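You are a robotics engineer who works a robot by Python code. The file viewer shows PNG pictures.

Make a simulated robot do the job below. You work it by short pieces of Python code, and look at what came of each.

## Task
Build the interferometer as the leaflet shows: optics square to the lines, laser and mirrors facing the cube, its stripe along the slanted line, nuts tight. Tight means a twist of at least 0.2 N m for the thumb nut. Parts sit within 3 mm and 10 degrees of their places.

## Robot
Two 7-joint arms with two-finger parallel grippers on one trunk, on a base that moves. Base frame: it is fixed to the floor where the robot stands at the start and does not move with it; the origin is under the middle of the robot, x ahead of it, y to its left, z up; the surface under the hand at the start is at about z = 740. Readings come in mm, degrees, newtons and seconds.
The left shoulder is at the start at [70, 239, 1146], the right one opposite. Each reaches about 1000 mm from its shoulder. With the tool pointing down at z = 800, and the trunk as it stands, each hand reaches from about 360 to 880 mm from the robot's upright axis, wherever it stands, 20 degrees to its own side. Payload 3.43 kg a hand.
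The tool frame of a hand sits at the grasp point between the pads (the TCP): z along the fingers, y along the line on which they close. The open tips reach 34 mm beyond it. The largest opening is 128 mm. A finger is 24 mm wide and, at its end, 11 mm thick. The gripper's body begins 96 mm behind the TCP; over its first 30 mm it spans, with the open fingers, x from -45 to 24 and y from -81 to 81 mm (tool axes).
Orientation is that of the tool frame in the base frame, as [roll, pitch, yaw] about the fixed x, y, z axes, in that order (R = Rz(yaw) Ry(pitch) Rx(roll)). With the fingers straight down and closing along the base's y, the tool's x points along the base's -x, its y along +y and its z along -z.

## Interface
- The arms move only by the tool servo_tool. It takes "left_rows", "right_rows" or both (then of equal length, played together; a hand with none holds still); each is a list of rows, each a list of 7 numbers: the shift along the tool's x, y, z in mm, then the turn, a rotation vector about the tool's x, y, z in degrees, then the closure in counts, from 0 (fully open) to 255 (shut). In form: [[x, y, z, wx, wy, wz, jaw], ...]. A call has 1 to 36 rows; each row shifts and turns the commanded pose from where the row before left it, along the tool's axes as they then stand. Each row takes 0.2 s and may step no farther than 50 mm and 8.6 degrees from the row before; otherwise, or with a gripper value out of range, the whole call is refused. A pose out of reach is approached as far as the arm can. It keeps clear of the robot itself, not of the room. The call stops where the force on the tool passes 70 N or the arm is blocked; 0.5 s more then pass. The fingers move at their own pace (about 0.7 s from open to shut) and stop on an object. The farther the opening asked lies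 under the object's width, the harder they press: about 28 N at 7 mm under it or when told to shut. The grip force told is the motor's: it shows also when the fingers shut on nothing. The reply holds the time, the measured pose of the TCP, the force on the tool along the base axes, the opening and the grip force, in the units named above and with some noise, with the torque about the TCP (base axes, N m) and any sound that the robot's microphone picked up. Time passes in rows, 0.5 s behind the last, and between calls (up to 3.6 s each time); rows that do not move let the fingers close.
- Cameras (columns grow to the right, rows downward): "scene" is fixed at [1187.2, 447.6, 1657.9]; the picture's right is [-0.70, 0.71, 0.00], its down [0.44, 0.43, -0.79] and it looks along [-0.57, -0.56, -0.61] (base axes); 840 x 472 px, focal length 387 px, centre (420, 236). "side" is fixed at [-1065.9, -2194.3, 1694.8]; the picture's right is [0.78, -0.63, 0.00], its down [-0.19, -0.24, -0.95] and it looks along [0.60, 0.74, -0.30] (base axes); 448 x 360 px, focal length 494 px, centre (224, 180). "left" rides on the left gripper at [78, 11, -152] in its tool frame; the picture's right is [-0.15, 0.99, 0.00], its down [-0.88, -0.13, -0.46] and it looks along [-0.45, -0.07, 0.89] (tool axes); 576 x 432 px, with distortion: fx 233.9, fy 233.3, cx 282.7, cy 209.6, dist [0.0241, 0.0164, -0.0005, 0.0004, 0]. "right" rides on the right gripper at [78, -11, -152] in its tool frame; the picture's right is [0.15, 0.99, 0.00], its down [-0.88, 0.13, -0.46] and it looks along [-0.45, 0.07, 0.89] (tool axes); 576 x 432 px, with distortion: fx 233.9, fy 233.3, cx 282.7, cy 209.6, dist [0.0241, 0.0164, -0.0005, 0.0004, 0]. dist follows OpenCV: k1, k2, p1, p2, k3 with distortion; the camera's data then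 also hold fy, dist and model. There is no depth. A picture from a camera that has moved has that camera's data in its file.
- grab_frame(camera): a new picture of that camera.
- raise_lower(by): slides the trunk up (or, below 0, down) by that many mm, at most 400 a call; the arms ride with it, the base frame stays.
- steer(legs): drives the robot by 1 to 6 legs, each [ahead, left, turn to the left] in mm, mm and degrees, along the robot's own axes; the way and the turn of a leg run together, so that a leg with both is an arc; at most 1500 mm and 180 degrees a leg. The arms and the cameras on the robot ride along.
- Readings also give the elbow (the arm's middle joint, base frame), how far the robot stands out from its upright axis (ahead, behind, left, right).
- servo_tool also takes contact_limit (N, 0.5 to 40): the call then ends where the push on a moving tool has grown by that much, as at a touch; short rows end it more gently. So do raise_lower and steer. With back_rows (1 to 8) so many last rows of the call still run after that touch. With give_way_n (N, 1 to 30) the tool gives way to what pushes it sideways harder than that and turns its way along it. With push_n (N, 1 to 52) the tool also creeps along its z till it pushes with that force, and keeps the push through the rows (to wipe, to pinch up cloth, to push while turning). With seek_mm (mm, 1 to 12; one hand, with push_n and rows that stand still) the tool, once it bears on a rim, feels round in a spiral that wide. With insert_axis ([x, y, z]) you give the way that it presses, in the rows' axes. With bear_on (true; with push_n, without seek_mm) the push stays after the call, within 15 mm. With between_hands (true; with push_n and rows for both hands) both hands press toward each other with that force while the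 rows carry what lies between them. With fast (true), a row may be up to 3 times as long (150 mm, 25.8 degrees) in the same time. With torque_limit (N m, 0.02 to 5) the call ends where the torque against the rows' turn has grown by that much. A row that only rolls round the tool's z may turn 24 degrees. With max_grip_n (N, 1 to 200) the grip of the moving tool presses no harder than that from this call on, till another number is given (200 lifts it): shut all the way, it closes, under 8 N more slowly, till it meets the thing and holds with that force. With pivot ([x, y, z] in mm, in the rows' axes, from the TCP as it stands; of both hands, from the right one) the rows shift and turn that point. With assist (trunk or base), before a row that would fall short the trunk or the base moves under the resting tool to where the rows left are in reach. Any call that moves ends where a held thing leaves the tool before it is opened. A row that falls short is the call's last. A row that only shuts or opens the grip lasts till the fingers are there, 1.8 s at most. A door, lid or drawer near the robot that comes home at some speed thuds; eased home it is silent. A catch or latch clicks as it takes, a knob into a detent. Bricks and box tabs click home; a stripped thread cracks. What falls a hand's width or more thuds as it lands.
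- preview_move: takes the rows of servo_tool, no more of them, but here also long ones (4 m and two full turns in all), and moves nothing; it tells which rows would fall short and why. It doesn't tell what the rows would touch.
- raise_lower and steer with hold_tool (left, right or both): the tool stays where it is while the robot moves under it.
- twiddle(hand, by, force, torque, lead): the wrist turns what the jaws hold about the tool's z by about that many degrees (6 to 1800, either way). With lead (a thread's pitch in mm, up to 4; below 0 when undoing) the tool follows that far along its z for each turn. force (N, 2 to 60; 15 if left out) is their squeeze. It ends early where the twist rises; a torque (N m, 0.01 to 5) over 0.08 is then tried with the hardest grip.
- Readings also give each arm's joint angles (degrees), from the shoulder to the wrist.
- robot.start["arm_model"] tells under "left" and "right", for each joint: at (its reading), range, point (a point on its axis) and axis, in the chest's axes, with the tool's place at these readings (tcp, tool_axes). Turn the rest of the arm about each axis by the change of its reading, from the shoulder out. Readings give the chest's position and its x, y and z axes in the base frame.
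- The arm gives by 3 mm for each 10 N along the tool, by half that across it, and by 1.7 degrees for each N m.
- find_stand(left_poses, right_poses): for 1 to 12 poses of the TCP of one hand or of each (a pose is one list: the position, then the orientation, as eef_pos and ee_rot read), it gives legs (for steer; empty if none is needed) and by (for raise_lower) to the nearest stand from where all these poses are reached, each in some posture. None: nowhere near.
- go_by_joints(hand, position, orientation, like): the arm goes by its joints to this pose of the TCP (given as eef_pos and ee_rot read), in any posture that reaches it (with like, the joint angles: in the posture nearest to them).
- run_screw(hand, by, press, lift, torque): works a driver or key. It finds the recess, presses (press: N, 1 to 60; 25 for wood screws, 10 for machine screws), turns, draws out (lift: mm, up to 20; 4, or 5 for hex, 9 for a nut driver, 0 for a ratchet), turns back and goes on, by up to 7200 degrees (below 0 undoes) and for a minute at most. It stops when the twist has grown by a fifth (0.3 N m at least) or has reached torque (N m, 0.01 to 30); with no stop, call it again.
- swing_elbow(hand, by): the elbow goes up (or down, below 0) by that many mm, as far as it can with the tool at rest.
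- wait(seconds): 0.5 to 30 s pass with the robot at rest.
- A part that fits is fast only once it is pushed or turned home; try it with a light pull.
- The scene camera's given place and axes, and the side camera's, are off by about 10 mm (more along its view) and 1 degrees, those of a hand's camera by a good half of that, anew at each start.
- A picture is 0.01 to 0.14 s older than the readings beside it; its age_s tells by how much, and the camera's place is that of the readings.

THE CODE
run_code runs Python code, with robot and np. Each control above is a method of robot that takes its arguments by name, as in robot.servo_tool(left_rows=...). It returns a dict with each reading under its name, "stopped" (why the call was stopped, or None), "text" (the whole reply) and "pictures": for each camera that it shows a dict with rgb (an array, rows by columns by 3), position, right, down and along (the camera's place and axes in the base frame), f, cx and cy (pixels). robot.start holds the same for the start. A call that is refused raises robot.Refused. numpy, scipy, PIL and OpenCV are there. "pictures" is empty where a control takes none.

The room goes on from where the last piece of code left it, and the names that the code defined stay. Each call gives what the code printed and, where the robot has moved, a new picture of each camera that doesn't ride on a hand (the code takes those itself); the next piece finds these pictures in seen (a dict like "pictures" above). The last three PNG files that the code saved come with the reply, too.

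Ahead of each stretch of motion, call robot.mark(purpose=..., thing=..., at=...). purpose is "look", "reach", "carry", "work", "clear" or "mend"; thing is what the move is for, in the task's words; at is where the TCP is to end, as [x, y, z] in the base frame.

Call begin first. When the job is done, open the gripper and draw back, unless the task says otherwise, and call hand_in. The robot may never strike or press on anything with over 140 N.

Request:
begin()

```text
The code runs in /workdir/runs/start0.
time_s: 0.0
left_eef_pos: [535.3, 260.2, 997.1]
left_ee_rot: [-180.0, -0.1, 180.0]
left_ft_force: [-0.2, -0.2, -0.3]
left_torque: [-0.01, 0.0, 0.01]
left_grip_width: 128.0
left_grasp_force: 0.1
left_joint angles: [76.7, 45.9, -56.7, 115.5, 91.5, -115.2, 67.2]
left_elbow: [383.6, 527.4, 1089.6]
right_eef_pos: [464.1, -239.2, 1077.6]
right_ee_rot: [179.9, -0.1, -179.9]
right_ft_force: [0.0, -0.4, -0.5]
right_torque: [0.02, 0.02, 0.0]
right_grip_width: 128.1
right_grasp_force: 0.0
right_joint angles: [90.2, 46.6, -59.2, 123.9, -71.5, 115.1, -98.5]
right_elbow: [383.6, -527.3, 1166.9]
trunk travel left (down, up): [-626.0, 314.0]
robot x, y, heading: [-0.7, 0.5, -0.1]
stands out: [588.0, 299.0, 611.0, 613.0]
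chest position: [4.7, -0.0, 1144.8]
chest axes: [[1.0, 0.0, -0.0039], [0.0, 1.0, 0.0], [0.0039, 0.0, 1.0]]
at 0 s; pictures: scene, side
```

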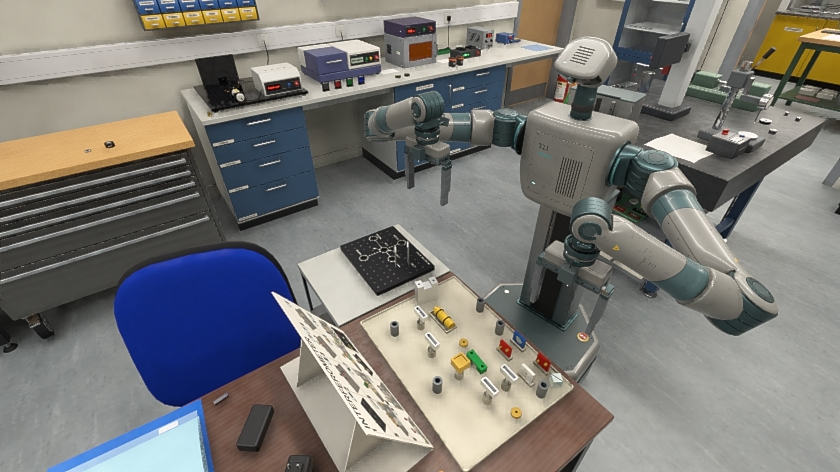

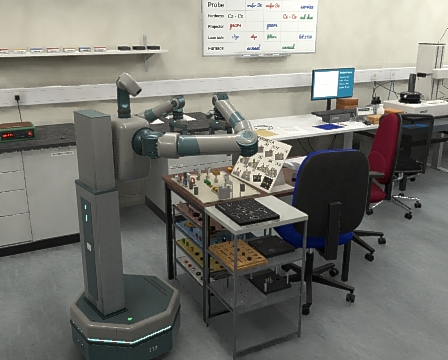

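```python
from PIL import Image
import cv2
print(robot.start.keys())
def save(p,name,scale=1,crop=None):
    im=Image.fromarray(p['rgb'] if isinstance(p,dict) else p)
    if crop: im=im.crop(crop)
    if scale!=1: im=im.resize((int(im.width*scale),int(im.height*scale)),Image.LANCZOS)
    im.save(name)
P={}
for c in ['scene','side','left','right']:
    r=robot.grab_frame(camera=c)
    P[c]=r['pictures'][c]
    print(c,{k:v for k,v in P[c].items() if k!='rgb'})
save(P['left'],'l.png',2); save(P['right'],'r.png',2); save(P['scene'],'s.png',4,(260,200,620,472))
print(r['text'])
print(robot.start['arm_model'])
```

```text
dict_keys(['stopped', 'text', 'time_s', 'left_eef_pos', 'left_ee_rot', 'left_ft_force', 'left_torque', 'left_grip_width', 'left_grasp_force', 'left_joint angles', 'left_elbow', 'right_eef_pos', 'right_ee_rot', 'right_ft_force', 'right_torque', 'right_grip_width', 'right_grasp_force', 'right_joint angles', 'right_elbow', 'trunk travel left (down, up)', 'robot x, y, heading', 'stands out', 'chest position', 'chest axes', 'pictures', 'arm_model'])
scene {'position': array([1187.2,  447.6, 1657.9]), 'right': array([-0.7005,  0.7136,  0.    ]), 'down': array([ 0.4353,  0.4273, -0.7924]), 'along': array([-0.5655, -0.5551, -0.61  ]), 'f': 387.1, 'cx': 420.0, 'cy': 236.0, 'age_s': 0.036}
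side {'position': array([-1065.9, -2194.3,  1694.8]), 'right': array([ 0.7773, -0.6291,  0.    ]), 'down': array([-0.1917, -0.2368, -0.9525]), 'along': array([ 0.5992,  0.7404, -0.3047]), 'f': 494.5, 'cx': 224.0, 'cy': 180.0, 'age_s': 0.042}
left {'position': array([ 457.8,  271.6, 1148.5]), 'right': array([0.1468, 0.9891, 0.001 ]), 'down': array([ 0.8801, -0.1311,  0.4561]), 'along': array([ 0.4513, -0.0662, -0.8899]), 'f': 233.9, 'cx': 282.7, 'cy': 209.6, 'fy': 233.3, 'dist': array([ 0.0241,  0.0164, -0.0005,  0.0004,  0.    ]), 'model': 'radial', 'age_s': 0.049}
right {'position': array([ 388. , -250.1, 1231.1]), 'right': array([-1.457e-01,  9.893e-01,  2.000e-04]), 'down': array([0.8815, 0.1297, 0.4541]), 'along': array([ 0.4493,  0.0664, -0.8909]), 'f': 233.9, 'cx': 282.7, 'cy': 209.6, 'fy': 233.3, 'dist': array([ 0.0241,  0.0164, -0.0005,  0.0004,  0.    ]), 'model': 'radial', 'age_s': 0.051}
taken
{'left': {'at': [76.68, 45.88, -56.66, 115.52, 91.49, -115.22, 67.21], 'range': [[-66.0, 170.0], [-23.0, 147.0], [-147.0, 147.0], [2.0, 144.0], [-164.0, 164.0], [-115.0, 115.0], [-172.0, 172.0]], 'point': [[65.5, 163.3, 0.6], [65.5, 239.4, 0.6], [152.6, 331.7, -19.6], [379.1, 528.0, -53.9], [446.4, 451.1, -6.8], [526.0, 260.2, 91.2], [526.4, 260.2, 36.2]], 'axis': [[0.0, -1.0, 0.0], [0.2266, 0.0, 0.974], [-0.678, -0.7179, 0.1577], [0.195, -0.3825, -0.9031], [-0.3475, 0.8341, -0.4283], [-0.9219, -0.3873, -0.0062], [-0.0067, -0.0001, 1.0]], 'slides': [False, False, False, False, False, False, False], 'tcp': [527.6, 260.2, -144.8], 'tool_axes': [[-1.0, 0.0, -0.0067], [0.0, 1.0, 0.0001], [0.0067, 0.0001, -1.0]]}, 'right': {'at': [90.25, 46.59, -59.19, 123.89, -71.51, 115.12, -98.52], 'range': [[-66.0, 170.0], [-23.0, 147.0], [-147.0, 147.0], [2.0, 144.0], [-164.0, 164.0], [-115.0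, 115.0], [-172.0, 172.0]], 'point': [[65.5, -163.3, 0.6], [65.5, -239.5, 0.6], [153.8, -332.8, 1.3], [380.1, -531.4, 19.9], [424.2, -444.0, 75.4], [454.2, -239.1, 173.0], [454.6, -239.1, 118.0]], 'axis': [[0.0, -1.0, 0.0], [0.0082, 0.0, -1.0], [0.6872, -0.7265, 0.0056], [-0.3791, -0.352, 0.8558], [0.1313, 0.895, 0.4263], [-0.9889, 0.1482, -0.0065], [0.0067, 0.001, -1.0]], 'slides': [False, False, False, False, False, False, False], 'tcp': [455.8, -238.9, -63.0], 'tool_axes': [[-1.0, 0.0001, -0.0067], [0.0001, 1.0, 0.001], [0.0067, 0.001, -1.0]]}}
at 0 s; pictures: l.png, r.png, s.png
```

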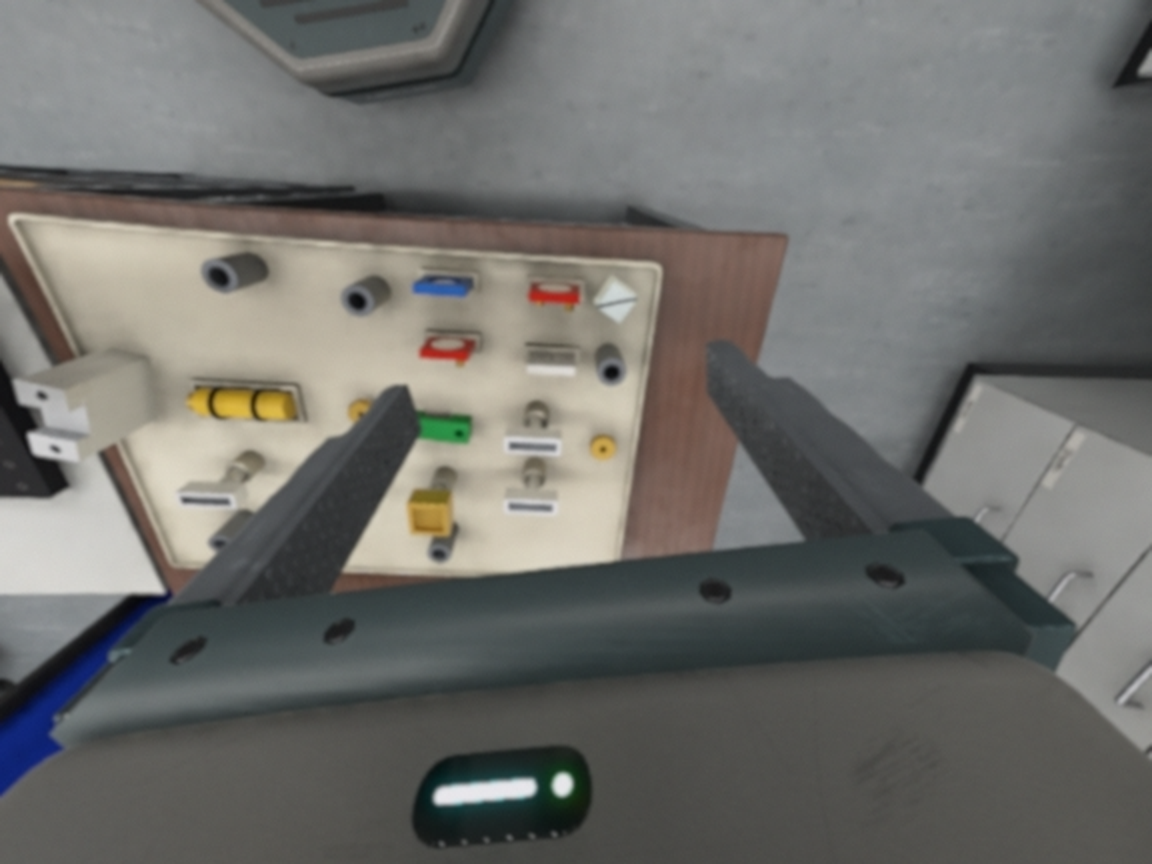

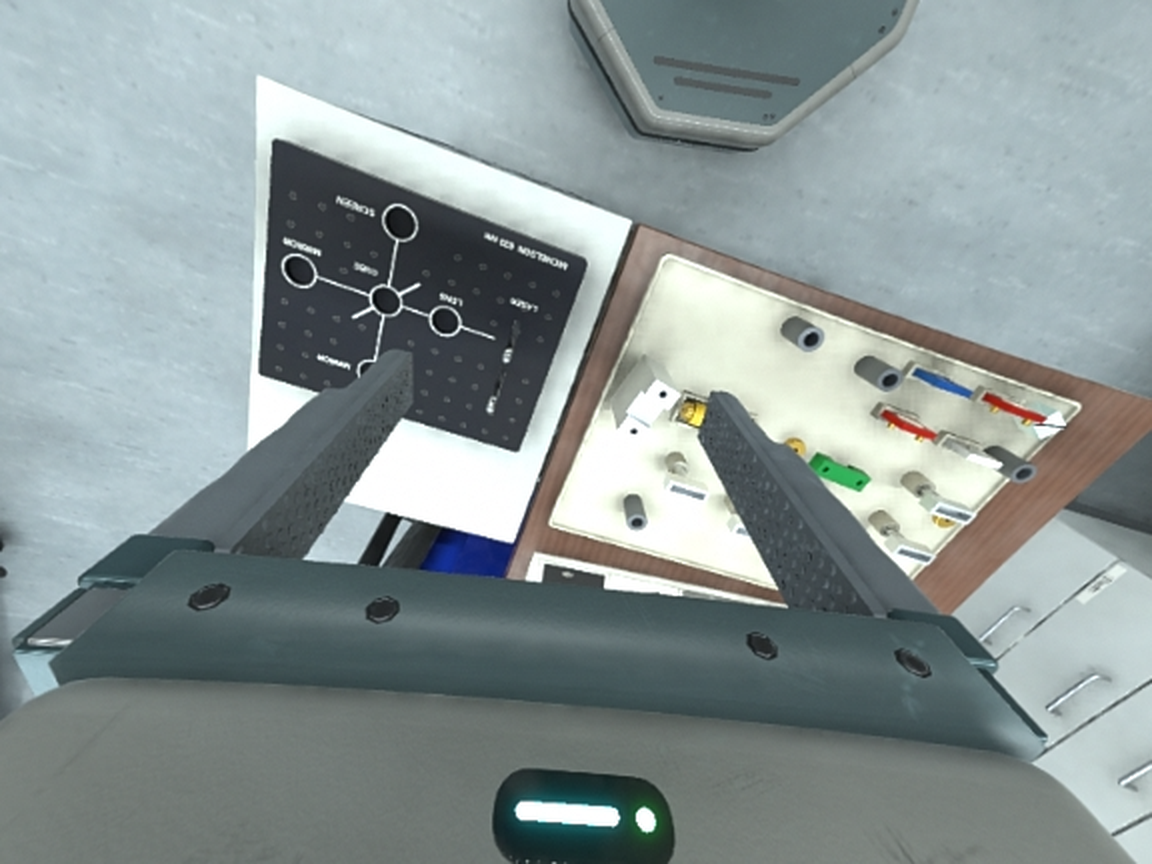

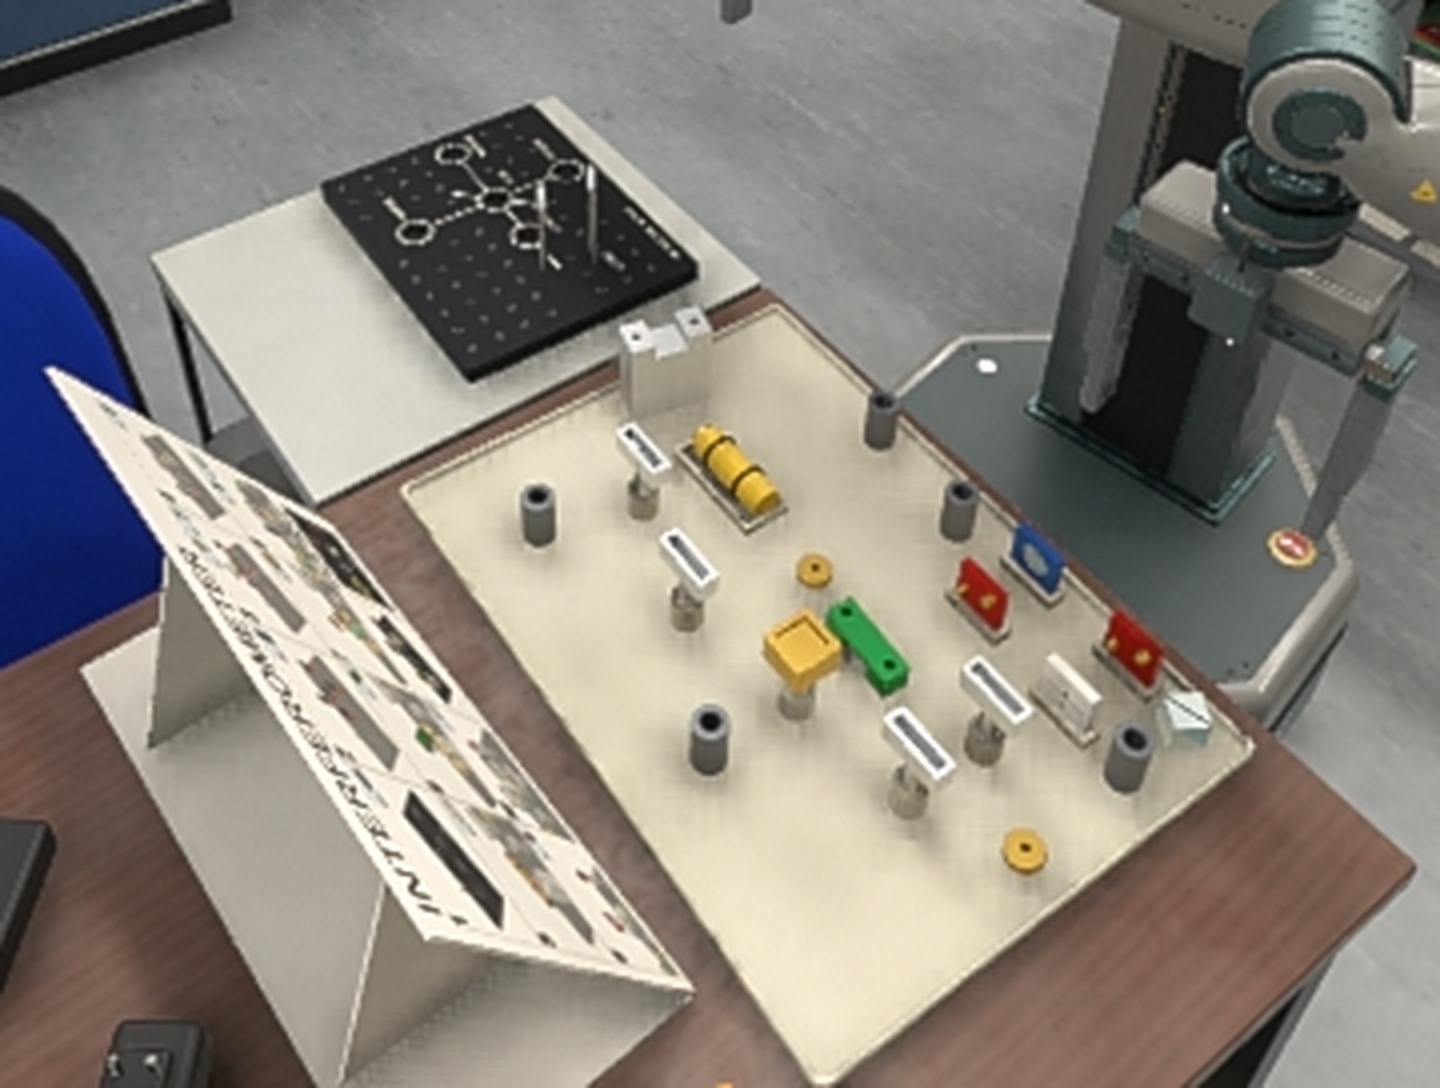

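```python
from scipy.spatial.transform import Rotation as Rot, Slerp
np.set_printoptions(precision=2,suppress=True,linewidth=160)
def Kd(p):
    K=np.array([[p['f'],0,p['cx']],[0,p.get('fy',p['f']),p['cy']],[0,0,1.]])
    return K,np.array(p.get('dist',np.zeros(5)),float)
def Rc(p): return np.array([p['right'],p['down'],p['along']],float)
def ray(p,uv):
    K,d=Kd(p)
    x=cv2.undistortPoints(np.array([[uv]],float),K,d)[0,0]
    v=Rc(p).T@np.array([x[0],x[1],1]); return np.array(p['position'],float),v/np.linalg.norm(v)
def onz(p,uv,z):
    o,v=ray(p,uv); return o+v*(z-o[2])/v[2]
def proj(p,X):
    K,d=Kd(p); X=np.atleast_2d(np.array(X,float))
    Xc=(X-p['position'])@Rc(p).T
    return cv2.projectPoints(Xc,np.zeros(3),np.zeros(3),K,d)[0][:,0]
def tri(obs):
    A=np.zeros((3,3));b=np.zeros(3)
    for p,uv in obs:
        o,v=ray(p,uv);M=np.eye(3)-np.outer(v,v);A+=M;b+=M@o
    X=np.linalg.solve(A,b)
    return X,[np.round(proj(p,X)[0]-uv,1) for p,uv in obs]
def avg(cam,n=6):
    ps=[robot.grab_frame(camera=cam)['pictures'][cam] for i in range(n)]
    p=dict(ps[-1]); p['rgb']=np.mean([q['rgb'].astype(float) for q in ps],0).round().astype(np.uint8)
    for k in ['position','right','down','along']: p[k]=np.mean([q[k] for q in ps],0)
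    return p
P0={c:avg(c) for c in ['scene','side','left','right']}
save(P0['side'],'s.png',8,(150,125,320,245))
save(P0['right'],'r.png',6,(120,50,320,240))
save(P0['left'],'l.png',4,(0,90,350,300))
```

```text
at 0 s; pictures: s.png, r.png, l.png
```

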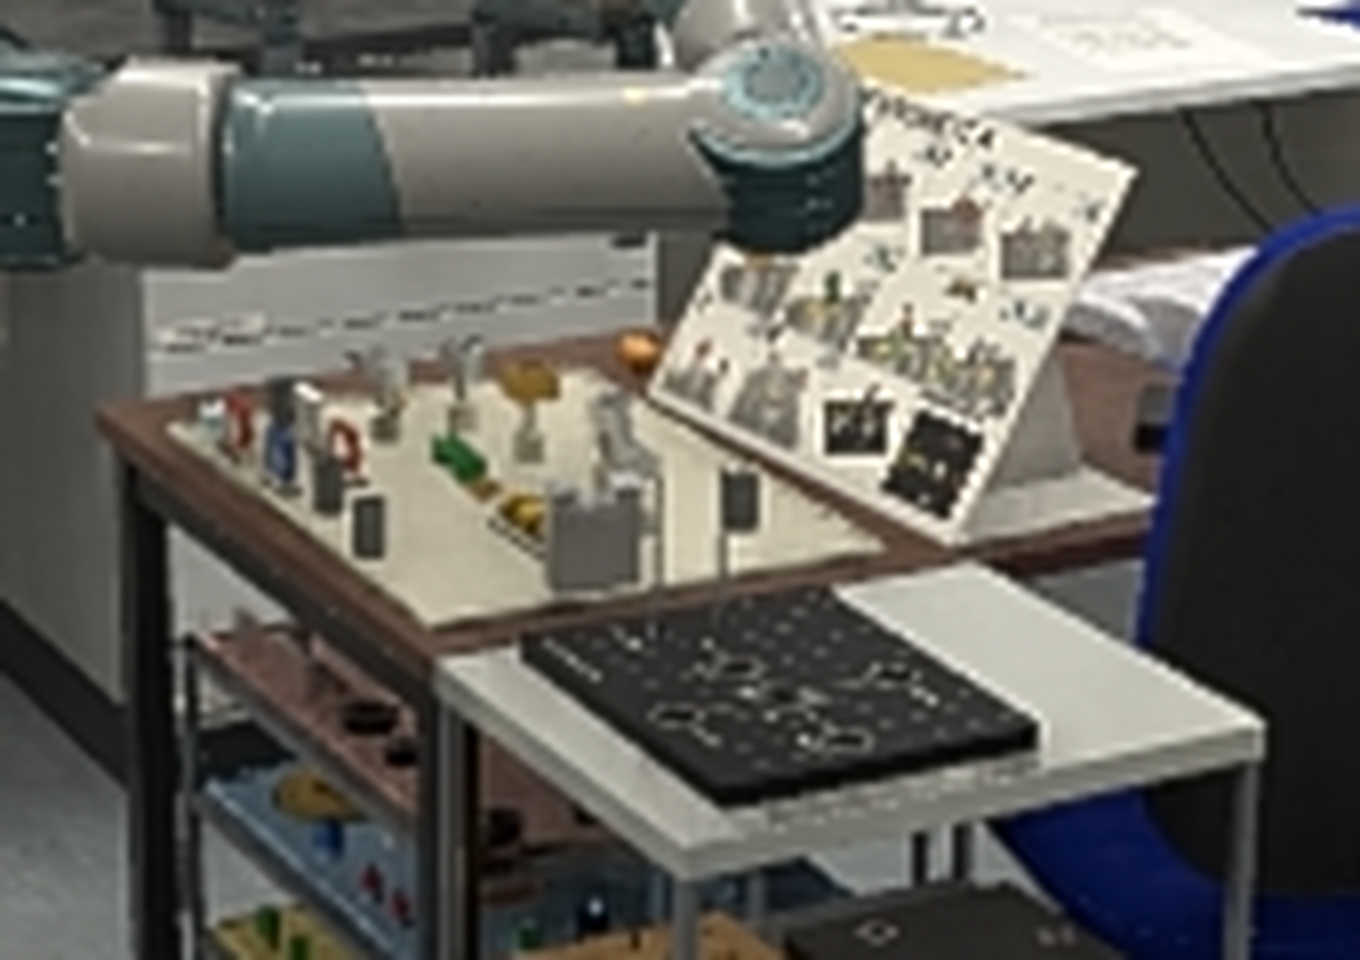

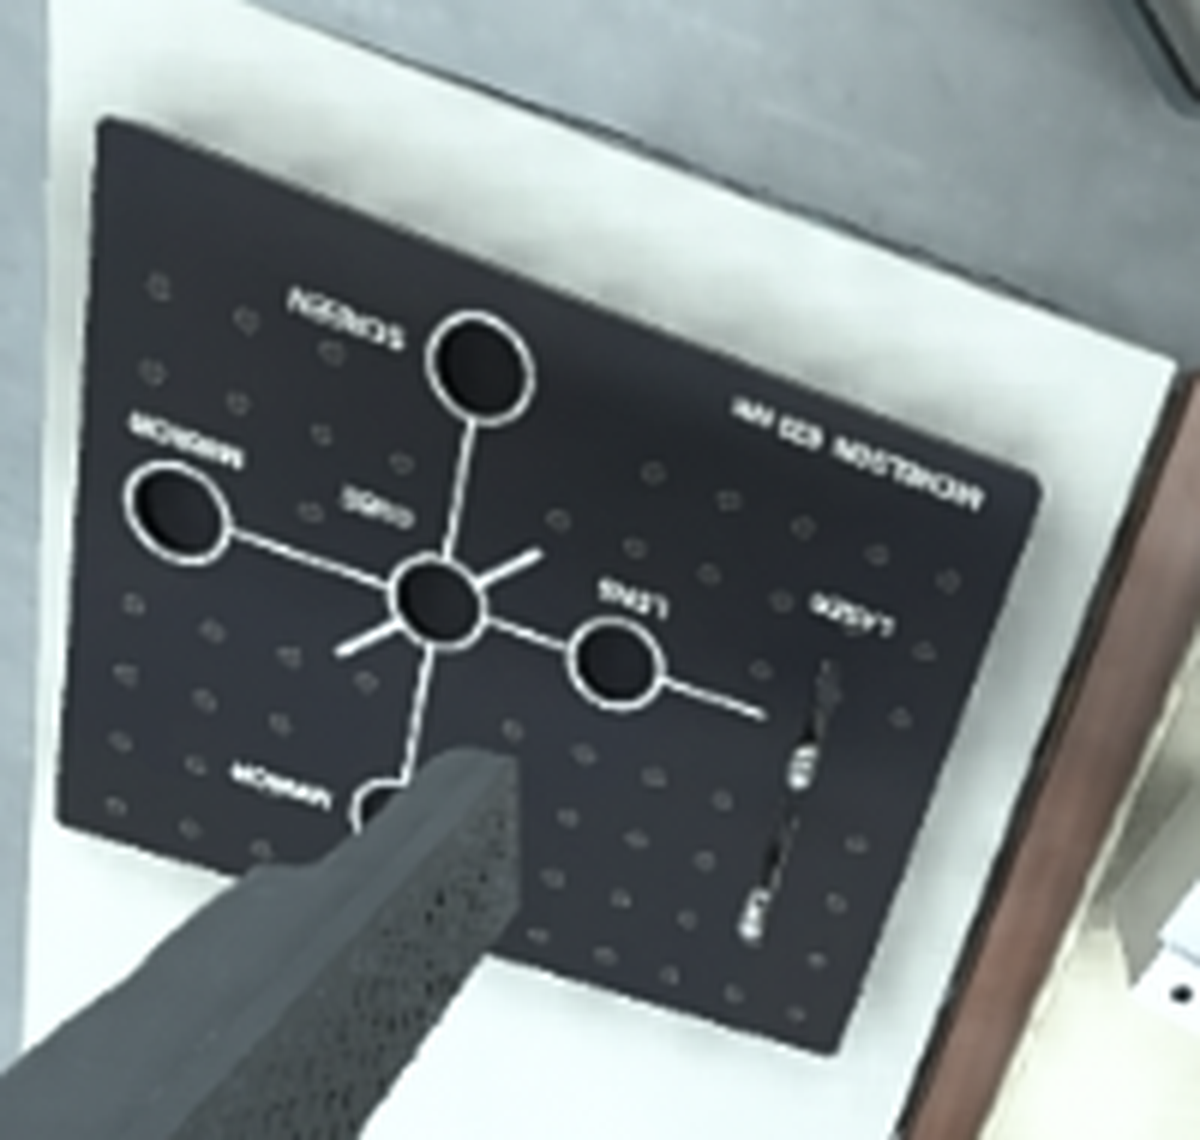

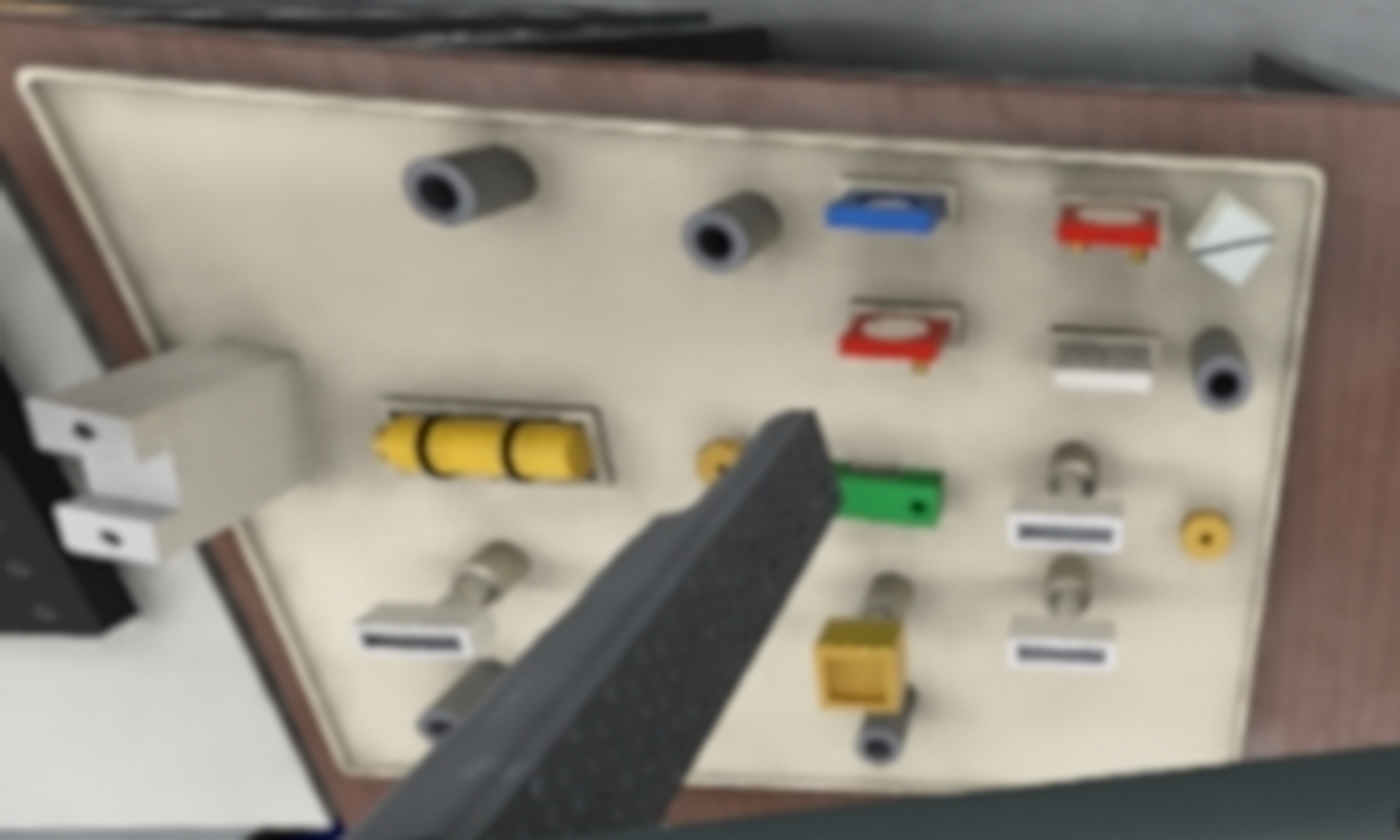

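```python
S,D,L0,R0=P0['scene'],P0['side'],P0['left'],P0['right']
def c2(uv,org,s): return (org[0]+uv[0]/s-0.5,org[1]+uv[1]/s-0.5)
sc=lambda u,v:c2((u,v),(260,200),4); sd=lambda u,v:c2((u,v),(150,125),8); rr=lambda u,v:c2((u,v),(120,50),6); ll=lambda u,v:c2((u,v),(0,90),4); r2=lambda u,v:c2((u,v),(0,0),2)
print('leaf TR',tri([(S,sc(50,368)),(D,sd(1138,165))]))
print('leaf BR',tri([(S,sc(330,518)),(D,sd(955,540)),(R0,r2(533,553))]))
print('leaf BL',tri([(S,sc(692,992)),(D,sd(648,390))]))
print('board c1',tri([(S,sc(533,103)),(R0,rr(100,118)),(D,sd(722,785))]))
print('board c2',tri([(S,sc(698,265)),(R0,rr(1045,480))]))
print('board c3',tri([(S,sc(470,366)),(R0,rr(835,1057))]))
print('board c4',tri([(S,sc(320,185)),(R0,rr(57,822))]))
print('tube1',tri([(S,sc(882,400)),(R0,r2(811,339)),(L0,ll(437,190))]))
print('tube2',tri([(S,sc(961,490)),(R0,r2(888,380)),(L0,ll(715,241))]))
print('tube3',tri([(S,sc(1135,738)),(R0,r2(1022,471)),(L0,ll(1222,384))]))
print('tube4',tri([(S,sc(538,493)),(R0,r2(636,520)),(L0,ll(437,725))]))
print('tube5',tri([(S,sc(710,718)),(L0,ll(878,746))]))
print('nut',tri([(S,sc(1025,848)),(L0,ll(1206,538))]))
print('stud1',tri([(S,sc(591,167)),(R0,rr(800,780))]))
print('stud2',tri([(S,sc(541,186)),(R0,rr(750,932))]))
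```

```text
leaf TR (array([ 984.99, -259.97, 1006.63]), [array([-7.5, -1.7]), array([-2.8,  1.2])])
leaf BR (array([ 835.87, -234.22,  751.31]), [array([-4.4,  0.9]), array([-2.8,  0. ]), array([-1.8,  0. ])])
leaf BL (array([894.54, 181.36, 756.65]), [array([-5.8,  0.7]), array([-2. , -0.1])])
board c1 (array([ 393.65, -498.03,  762.63]), [array([-3. ,  0.5]), array([ 0.1, -2. ]), array([-1.9, -0.3])])
board c2 (array([ 448.04, -216.46,  765.07]), [array([-1.2, -0.1]), array([ 2. , -1.2])])
board c3 (array([ 665.91, -260.81,  771.16]), [array([-1.2, -0.5]), array([ 1.6, -0.9])])
board c4 (array([ 610.78, -534.71,  770.42]), [array([-0.9, -0.8]), array([ 2.4, -0.8])])
tube1 (array([485.16,   7.72, 788.89]), [array([-1.2,  1. ]), array([ 2.8, -1.8]), array([-1.8,  0.8])])
tube2 (array([515.75, 100.51, 788.6 ]), [array([-1.6,  1.1]), array([ 3.5, -1.3]), array([-1.6,  0.2])])
tube3 (array([600.  , 287.74, 788.02]), [array([-2.3,  0.7]), array([ 3.4, -0. ]), array([-0.1, -1.1])])
tube4 (array([ 725.62, -113.55,  789.3 ]), [array([-1.1,  0.2]), array([ 1.5, -1.6]), array([-1.1,  1.3])])
tube5 (array([768.9 ,  96.35, 790.59]), [array([0.1, 0.1]), array([-0.2,  0. ])])
nut (array([688.09, 275.02, 763.98]), [array([-0.8, -0.5]), array([ 1. , -0.3])])
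stud1 (array([ 516.2 , -274.82,  879.98]), [array([-1.3, -0.4]), array([ 2.4, -1.3])])
stud2 (array([ 561.87, -284.5 ,  881.47]), [array([-1.2, -0.5]), array([ 2.3, -1.2])])
at 0 s; pictures: none, as the robot has not moved
```

```python
import pickle,time
def RE(e): return Rot.from_euler('xyz',e,degrees=True).as_matrix()
def Rz(a): return Rot.from_euler('z',a,degrees=True).as_matrix()
def Ry(a): return Rot.from_euler('y',a,degrees=True).as_matrix()
def Rx(a): return Rot.from_euler('x',a,degrees=True).as_matrix()
DOWN=np.diag([-1.,1,-1])
def Rdown(yaw=0,pitch=0): return Rz(yaw)@Ry(-pitch)@DOWN   # pitch>0: fingers point ahead
last=robot.start
CMD={h:[np.array(last[h+'_eef_pos'],float),RE(last[h+'_ee_rot']),0.] for h in ['left','right']}
def meas(h,r=None):
    r=r or last
    return np.array(r[h+'_eef_pos'],float),RE(r[h+'_ee_rot'])
def jaw(w): return float(np.clip(255*(1-w/128.),0,255))
def path(h,wps,v=42,w=7.5,blend=40,start=None,minrows=1,ease=True):
    """wps: list of (pos,R,jaw) (None keeps). Gives dense smooth list of poses, one per row."""
    p,R,j=start or CMD[h]
    pts=[(np.array(p,float),R,j)]
    for q in wps:
        pp=pts[-1]
        pts.append((np.array(q[0],float) if q[0] is not None else pp[0], q[1] if q[1] is not None else pp[1], q[2] if len(q)>2 and q[2] is not None else pp[2]))
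    n=len(pts)-1
    Ls=[np.linalg.norm(pts[i+1][0]-pts[i][0]) for i in range(n)]
    sl=Slerp(np.arange(n+1),Rot.from_matrix([q[1] for q in pts]))
    u=np.linspace(0,n,200*n+1)
    PP=np.array([np.interp(u,np.arange(n+1),[q[0][k] for q in pts]) for k in range(3)]).T
    for i in range(1,n):
        b=blend[i-1] if hasattr(blend,'__len__') else blend
        b=min(b,Ls[i-1]*0.5,Ls[i]*0.5)
        if b<0.5: continue
        a0,a1=b/Ls[i-1],b/Ls[i]
        A=pts[i][0]+(pts[i-1][0]-pts[i][0])*a0;B=pts[i][0]+(pts[i+1][0]-pts[i][0])*a1
        m=(u>i-a0)&(u<i+a1)
        t=np.where(u[m]<i,0.5*(u[m]-(i-a0))/a0,0.5+0.5*(u[m]-i)/a1)[:,None]
        PP[m]=(1-t)**2*A+2*t*(1-t)*pts[i][0]+t*t*B
    RR=sl(u)
    dp=np.linalg.norm(np.diff(PP,axis=0),axis=1)/v
    dr=np.degrees((RR[:-1].inv()*RR[1:]).magnitude())/w
    s=np.r_[0,np.cumsum(np.maximum(np.maximum(dp,dr),1e-9))]
    T=s[-1]
    if ease:
        N=max(minrows,int(np.ceil(T+ (2 if T>2 else T))))
        wt=np.ones(N)
        for k,f in enumerate([0.33,0.67]):
            if k<N: wt[k]=min(wt[k],f); wt[N-1-k]=min(wt[N-1-k],f)
        while T/wt.sum()*wt.max()>1.0001: wt=np.insert(wt,len(wt)//2,wt.max())
    else: wt=np.ones(max(minrows,int(np.ceil(T-1e-6))))
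    ss=np.cumsum(wt)/wt.sum()*T
    uu=np.clip(np.interp(ss,s,u),0,n)
    return [(np.array([np.interp(x,u,PP[:,k]) for k in range(3)]),sl(x).as_matrix(),float(np.interp(x,np.arange(n+1),[q[2] for q in pts]))) for x in uu]
def torows(h,poses,start=None):
    p,R,j=start or CMD[h]; rows=[]
    for q,Q,jj in poses:
        rows.append([float(x) for x in list(R.T@(q-p))+list(np.degrees(Rot.from_matrix(R.T@Q).as_rotvec()))]+[int(round(jj))]); p,R=q,Q
    return rows
def brief(r,h):
    p,R=meas(h,r)
    print(f"t={r['time_s']} {h} pos",p,'rot',r[h+'_ee_rot'],'F',r[h+'_ft_force'],'T',r[h+'_torque'],'w',r[h+'_grip_width'],'g',r[h+'_grasp_force'],'| cmd-meas',CMD[h][0]-p,'stop:',r['stopped'])
    ex=[l for l in r['text'].split('\n') if not any(l.startswith(k) for k in ['time_s','left_','right_','trunk','robot x','stands','chest'])]
    if ex: print('   ',ex)
LOG=[]
def run(h,poses,quiet=False,**kw):
    global last
    rows=torows(h,poses)
    for i in range(0,len(rows),36):
        r=robot.servo_tool(**{h+'_rows':rows[i:i+36]},**kw); last=r; LOG.append({k:v for k,v in r.items() if k!='pictures'})
        if r['stopped']:
            p,R=meas(h,r); CMD[h]=[p,R,poses[min(i+35,len(poses)-1)][2]]; break
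        CMD[h]=list(poses[min(i+35,len(poses)-1)])
    if not quiet: brief(r,h)
    return r
def prev(h,poses):
    rows=torows(h,poses)
    if len(rows)>36: rows=torows(h,poses[1::2]+[poses[-1]])
    r=robot.preview_move(**{h+'_rows':rows}); print(len(poses),'rows:',r['text']); return r
VIEWS={}
def snap(h,name,n=6):
    p=avg(h,n); p['hand']=h; p['w']=last[h+'_grip_width']; p['cmd']=list(CMD[h]); p['meas']=meas(h); VIEWS[name]=p; return p
for h in ['left','right']:
    P0[h].update(hand=h,w=128.,cmd=list(CMD[h]),meas=meas(h)); VIEWS[h[0].upper()+'0']=P0[h]
Rl=Rdown(-12,50)
cam=np.array([940,-40,880])+290*np.array([-0.85,0.12,0.52])
tcp=cam-Rl@np.array([78,-11,-152]); print(cam,tcp)
CAMT={'right':(np.array([78,-11,-152.]),None),'left':(np.array([78,11,-152.]),None)}
for h in CAMT:
    p,R=meas(h); CAMT[h]=(R.T@(P0[h]['position']-p),Rc(P0[h])@R); print(CAMT[h])
def virt(h,p,R):
    q=dict(P0[h]); t,C=CAMT[h]; q['position']=p+R@t; M=C@R.T; q['right'],q['down'],q['along']=M; return q
corn=[[985,-260,1007],[836,-234,751],[894,181,756],[1043,156,1007]]
print(proj(virt('right',tcp,Rl),corn))
pp=path('right',[(tcp,Rl,0)]); prev('right',pp)
print(robot.grab_frame(camera='right').keys())
```

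```text
[ 693.5   -5.2 1030.8] [858.72 -29.07 992.85]
(array([  76.39,  -10.5 , -153.39]), array([[ 0.14,  0.99,  0.  ],
       [-0.88,  0.13, -0.46],
       [-0.45,  0.06,  0.89]]))
(array([  77.76,   11.4 , -151.26]), array([[-0.15,  0.99, -0.  ],
       [-0.88, -0.13, -0.46],
       [-0.45, -0.07,  0.89]]))
[[124.56 227.17]
 [ 86.67 -72.99]
 [549.19 -19.82]
 [432.54 262.44]]
13 rows: every row is in reach
dict_keys(['stopped', 'text', 'taken', 'pictures'])
at 0 s; pictures: scene, side
```

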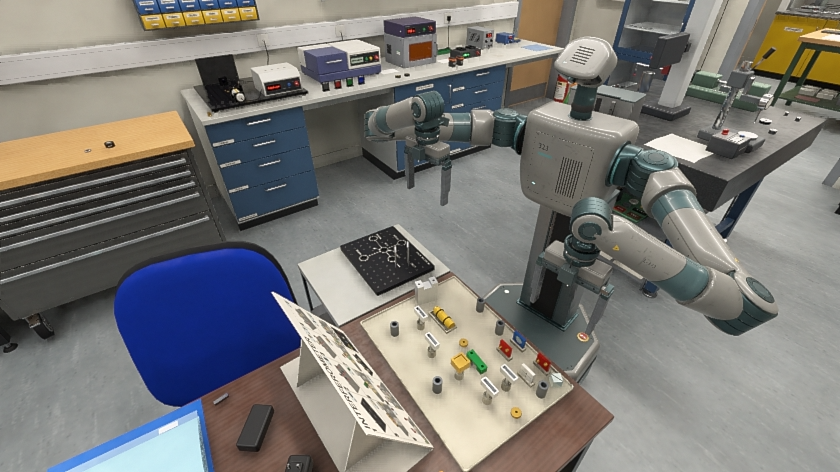

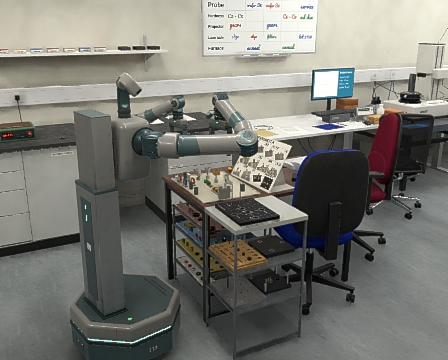

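```python
for pitch,cam,yaw in [(35,[700,-5,1060],-16),(30,[720,-8,1070],-16),(25,[745,-12,1085],-16),(40,[680,-3,1020],-18),(45,[670,0,990],-18)]:
    Rl=Rdown(-8,pitch)@Rz(8.4); tcp=np.array(cam)-Rl@np.array([78,-11,-152])
    print(pitch,tcp,proj(virt('right',tcp,Rl),corn).round().tolist())
for i in range(4):
    p=robot.grab_frame(camera='right')['pictures']['right']; print(p['position'],p['along'],p['rgb'][100,100:103].tolist())
```

```text
35 [850.16 -26.62 980.67] [[118.0, 287.0], [111.0, 47.0], [461.0, 47.0], [445.0, 287.0]]
30 [862.74 -28.58 977.75] [[105.0, 299.0], [114.0, 55.0], [458.0, 55.0], [458.0, 299.0]]
25 [879.24 -31.38 980.53] [[90.0, 304.0], [117.0, 57.0], [456.0, 57.0], [474.0, 304.0]]
40 [836.44 -25.5  954.19] [[124.0, 298.0], [102.0, 55.0], [471.0, 56.0], [440.0, 298.0]]
45 [831.52 -23.22 938.22] [[128.0, 298.0], [89.0, 53.0], [482.0, 54.0], [434.0, 298.0]]
[ 388.  -250.1 1231.1] [ 0.45  0.07 -0.89] [[161, 178, 184], [160, 177, 183], [160, 177, 184]]
[ 388.  -250.1 1231.1] [ 0.45  0.07 -0.89] [[169, 187, 193], [168, 186, 192], [167, 185, 191]]
[ 388.  -250.1 1231.1] [ 0.45  0.07 -0.89] [[164, 182, 188], [164, 183, 189], [164, 182, 188]]
[ 388.  -250.1 1231.1] [ 0.45  0.07 -0.89] [[178, 198, 203], [179, 199, 204], [178, 198, 204]]
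at 0 s; pictures: none, as the robot has not moved
```

```python
Rl=Rdown(-8,41)@Rz(8.4); tcp=np.array([700,-5,1060])-Rl@np.array([78,-11,-152])
print(tcp,proj(virt('right',tcp,Rl),corn).round().tolist())
robot.mark(purpose='look',thing='leaflet',at=[float(x) for x in tcp])
r=run('right',path('right',[(tcp,Rl,0)]))
print(r['text'])
p=snap('right','leaf',12)
save(p['rgb'][::-1,::-1].copy(),'r.png',3.5,(70,140,510,432))
```

```text
[857.55 -27.66 996.96] [[123.0, 260.0], [93.0, 3.0], [479.0, 4.0], [440.0, 260.0]]
t=3.9 right pos [ 859.   -24.9 1000.3] rot [172.9, 40.8, 160.8] F [-0.4, -0.7, -0.1] T [0.03, 0.0, 0.03] w 128.1 g 0.0 | cmd-meas [-1.45 -2.76 -3.34] stop: None
    ["right joints allow a turn about the tool's z of: [290.0, -80.0]"]
time_s: 3.9
left_eef_pos: [535.8, 261.5, 995.9]
left_ee_rot: [-179.9, -0.1, 180.0]
left_ft_force: [-0.4, 0.5, 0.3]
left_torque: [-0.02, 0.04, 0.03]
left_grip_width: 128.0
left_grasp_force: 0.1
left_joint angles: [76.7, 45.9, -56.6, 115.7, 91.6, -115.3, 67.4]
left_elbow: [383.6, 527.4, 1089.6]
right_eef_pos: [859.0, -24.9, 1000.3]
right_ee_rot: [172.9, 40.8, 160.8]
right_ft_force: [-0.4, -0.7, -0.1]
right_torque: [0.03, 0.0, 0.03]
right_grip_width: 128.1
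right_grasp_force: 0.0
right_joint angles: [92.9, 9.2, -89.3, 68.0, -126.6, 76.7, -100.6]
right_elbow: [498.8, -276.9, 1168.8]
right joints allow a turn about the tool's z of: [290.0, -80.0]
trunk travel left (down, up): [-626.0, 314.0]
robot x, y, heading: [-0.7, 0.5, -0.1]
stands out: [908.0, 299.0, 612.0, 347.0]
chest position: [6.0, 1.9, 1145.6]
chest axes: [[1.0, 0.0, -0.0047], [0.0, 1.0, -0.0011], [0.0047, 0.0011, 1.0]]
at 4 s; pictures: scene, side, r.png
```

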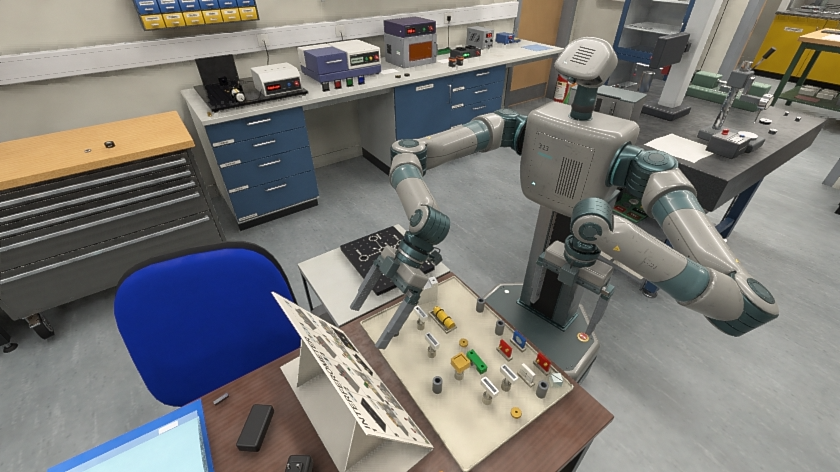

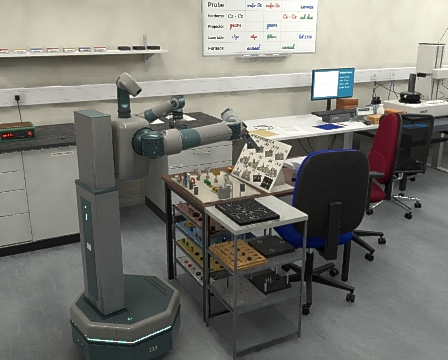

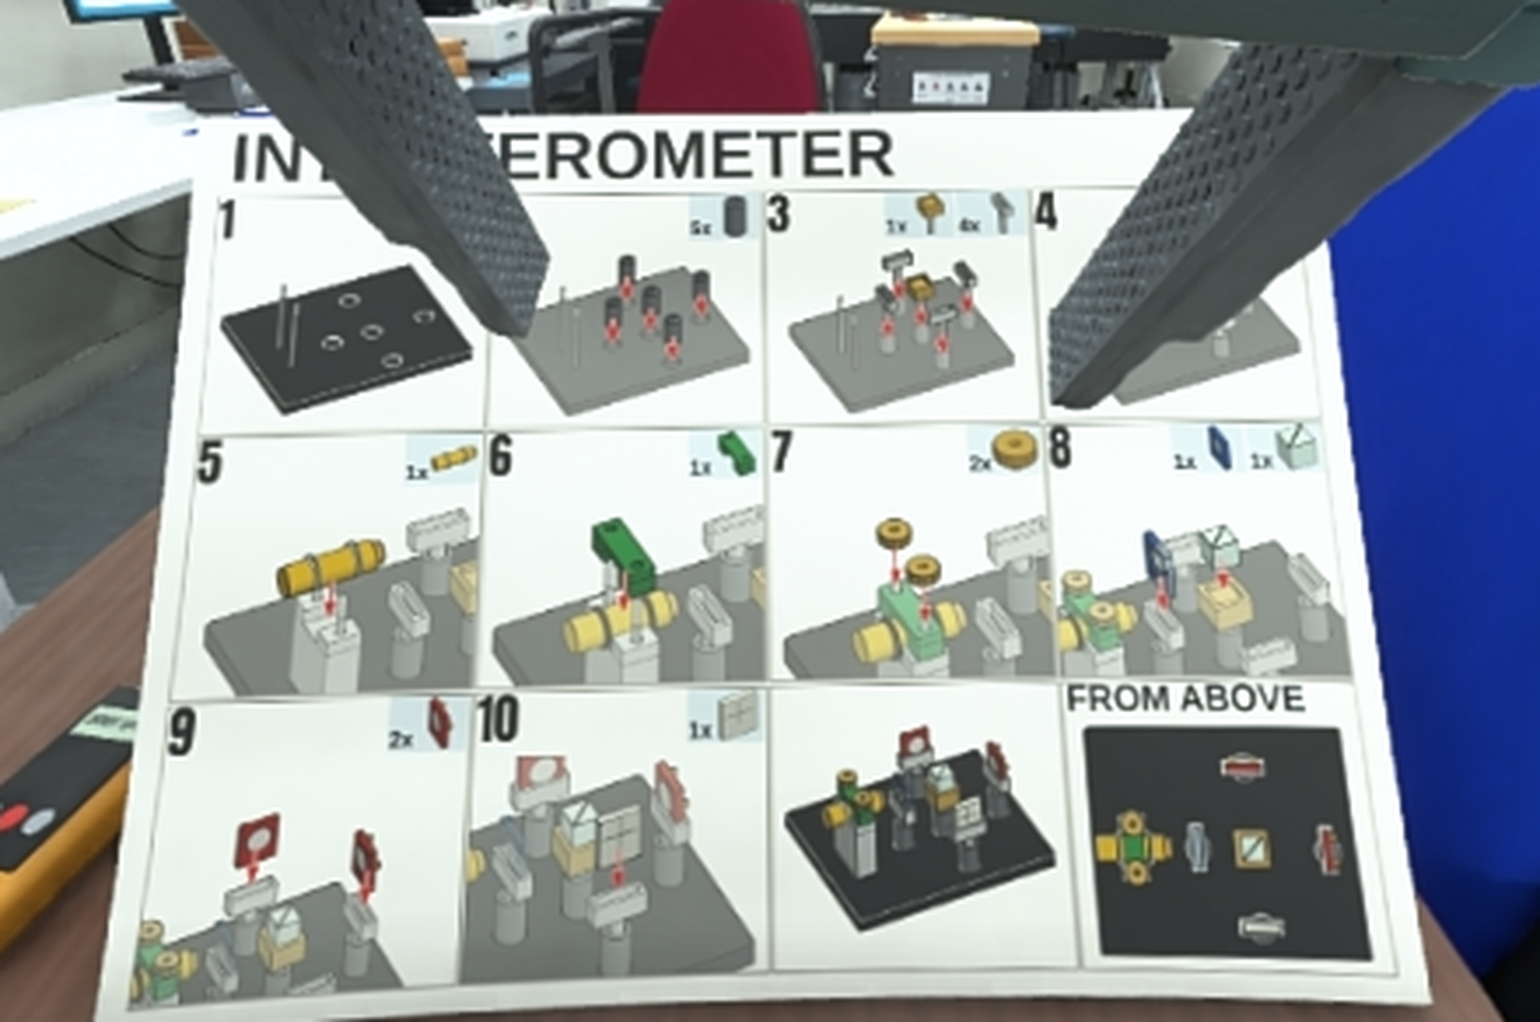

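```python
p=snap('right','leaf',24)
im=p['rgb'][::-1,::-1].copy()
save(im,'r.png',8,(110,255,300,432)); save(im,'l.png',8,(285,255,480,432))
D1=avg('side',12); save(D1,'s.png',14,(225,125,300,200))
print(p['position'], meas('right')[1].T@(p['position']-meas('right')[0]))
```

```text
[ 701.1   -2.2 1063. ] [  77.56  -11.74 -152.4 ]
at 4 s; pictures: r.png, l.png, s.png
```

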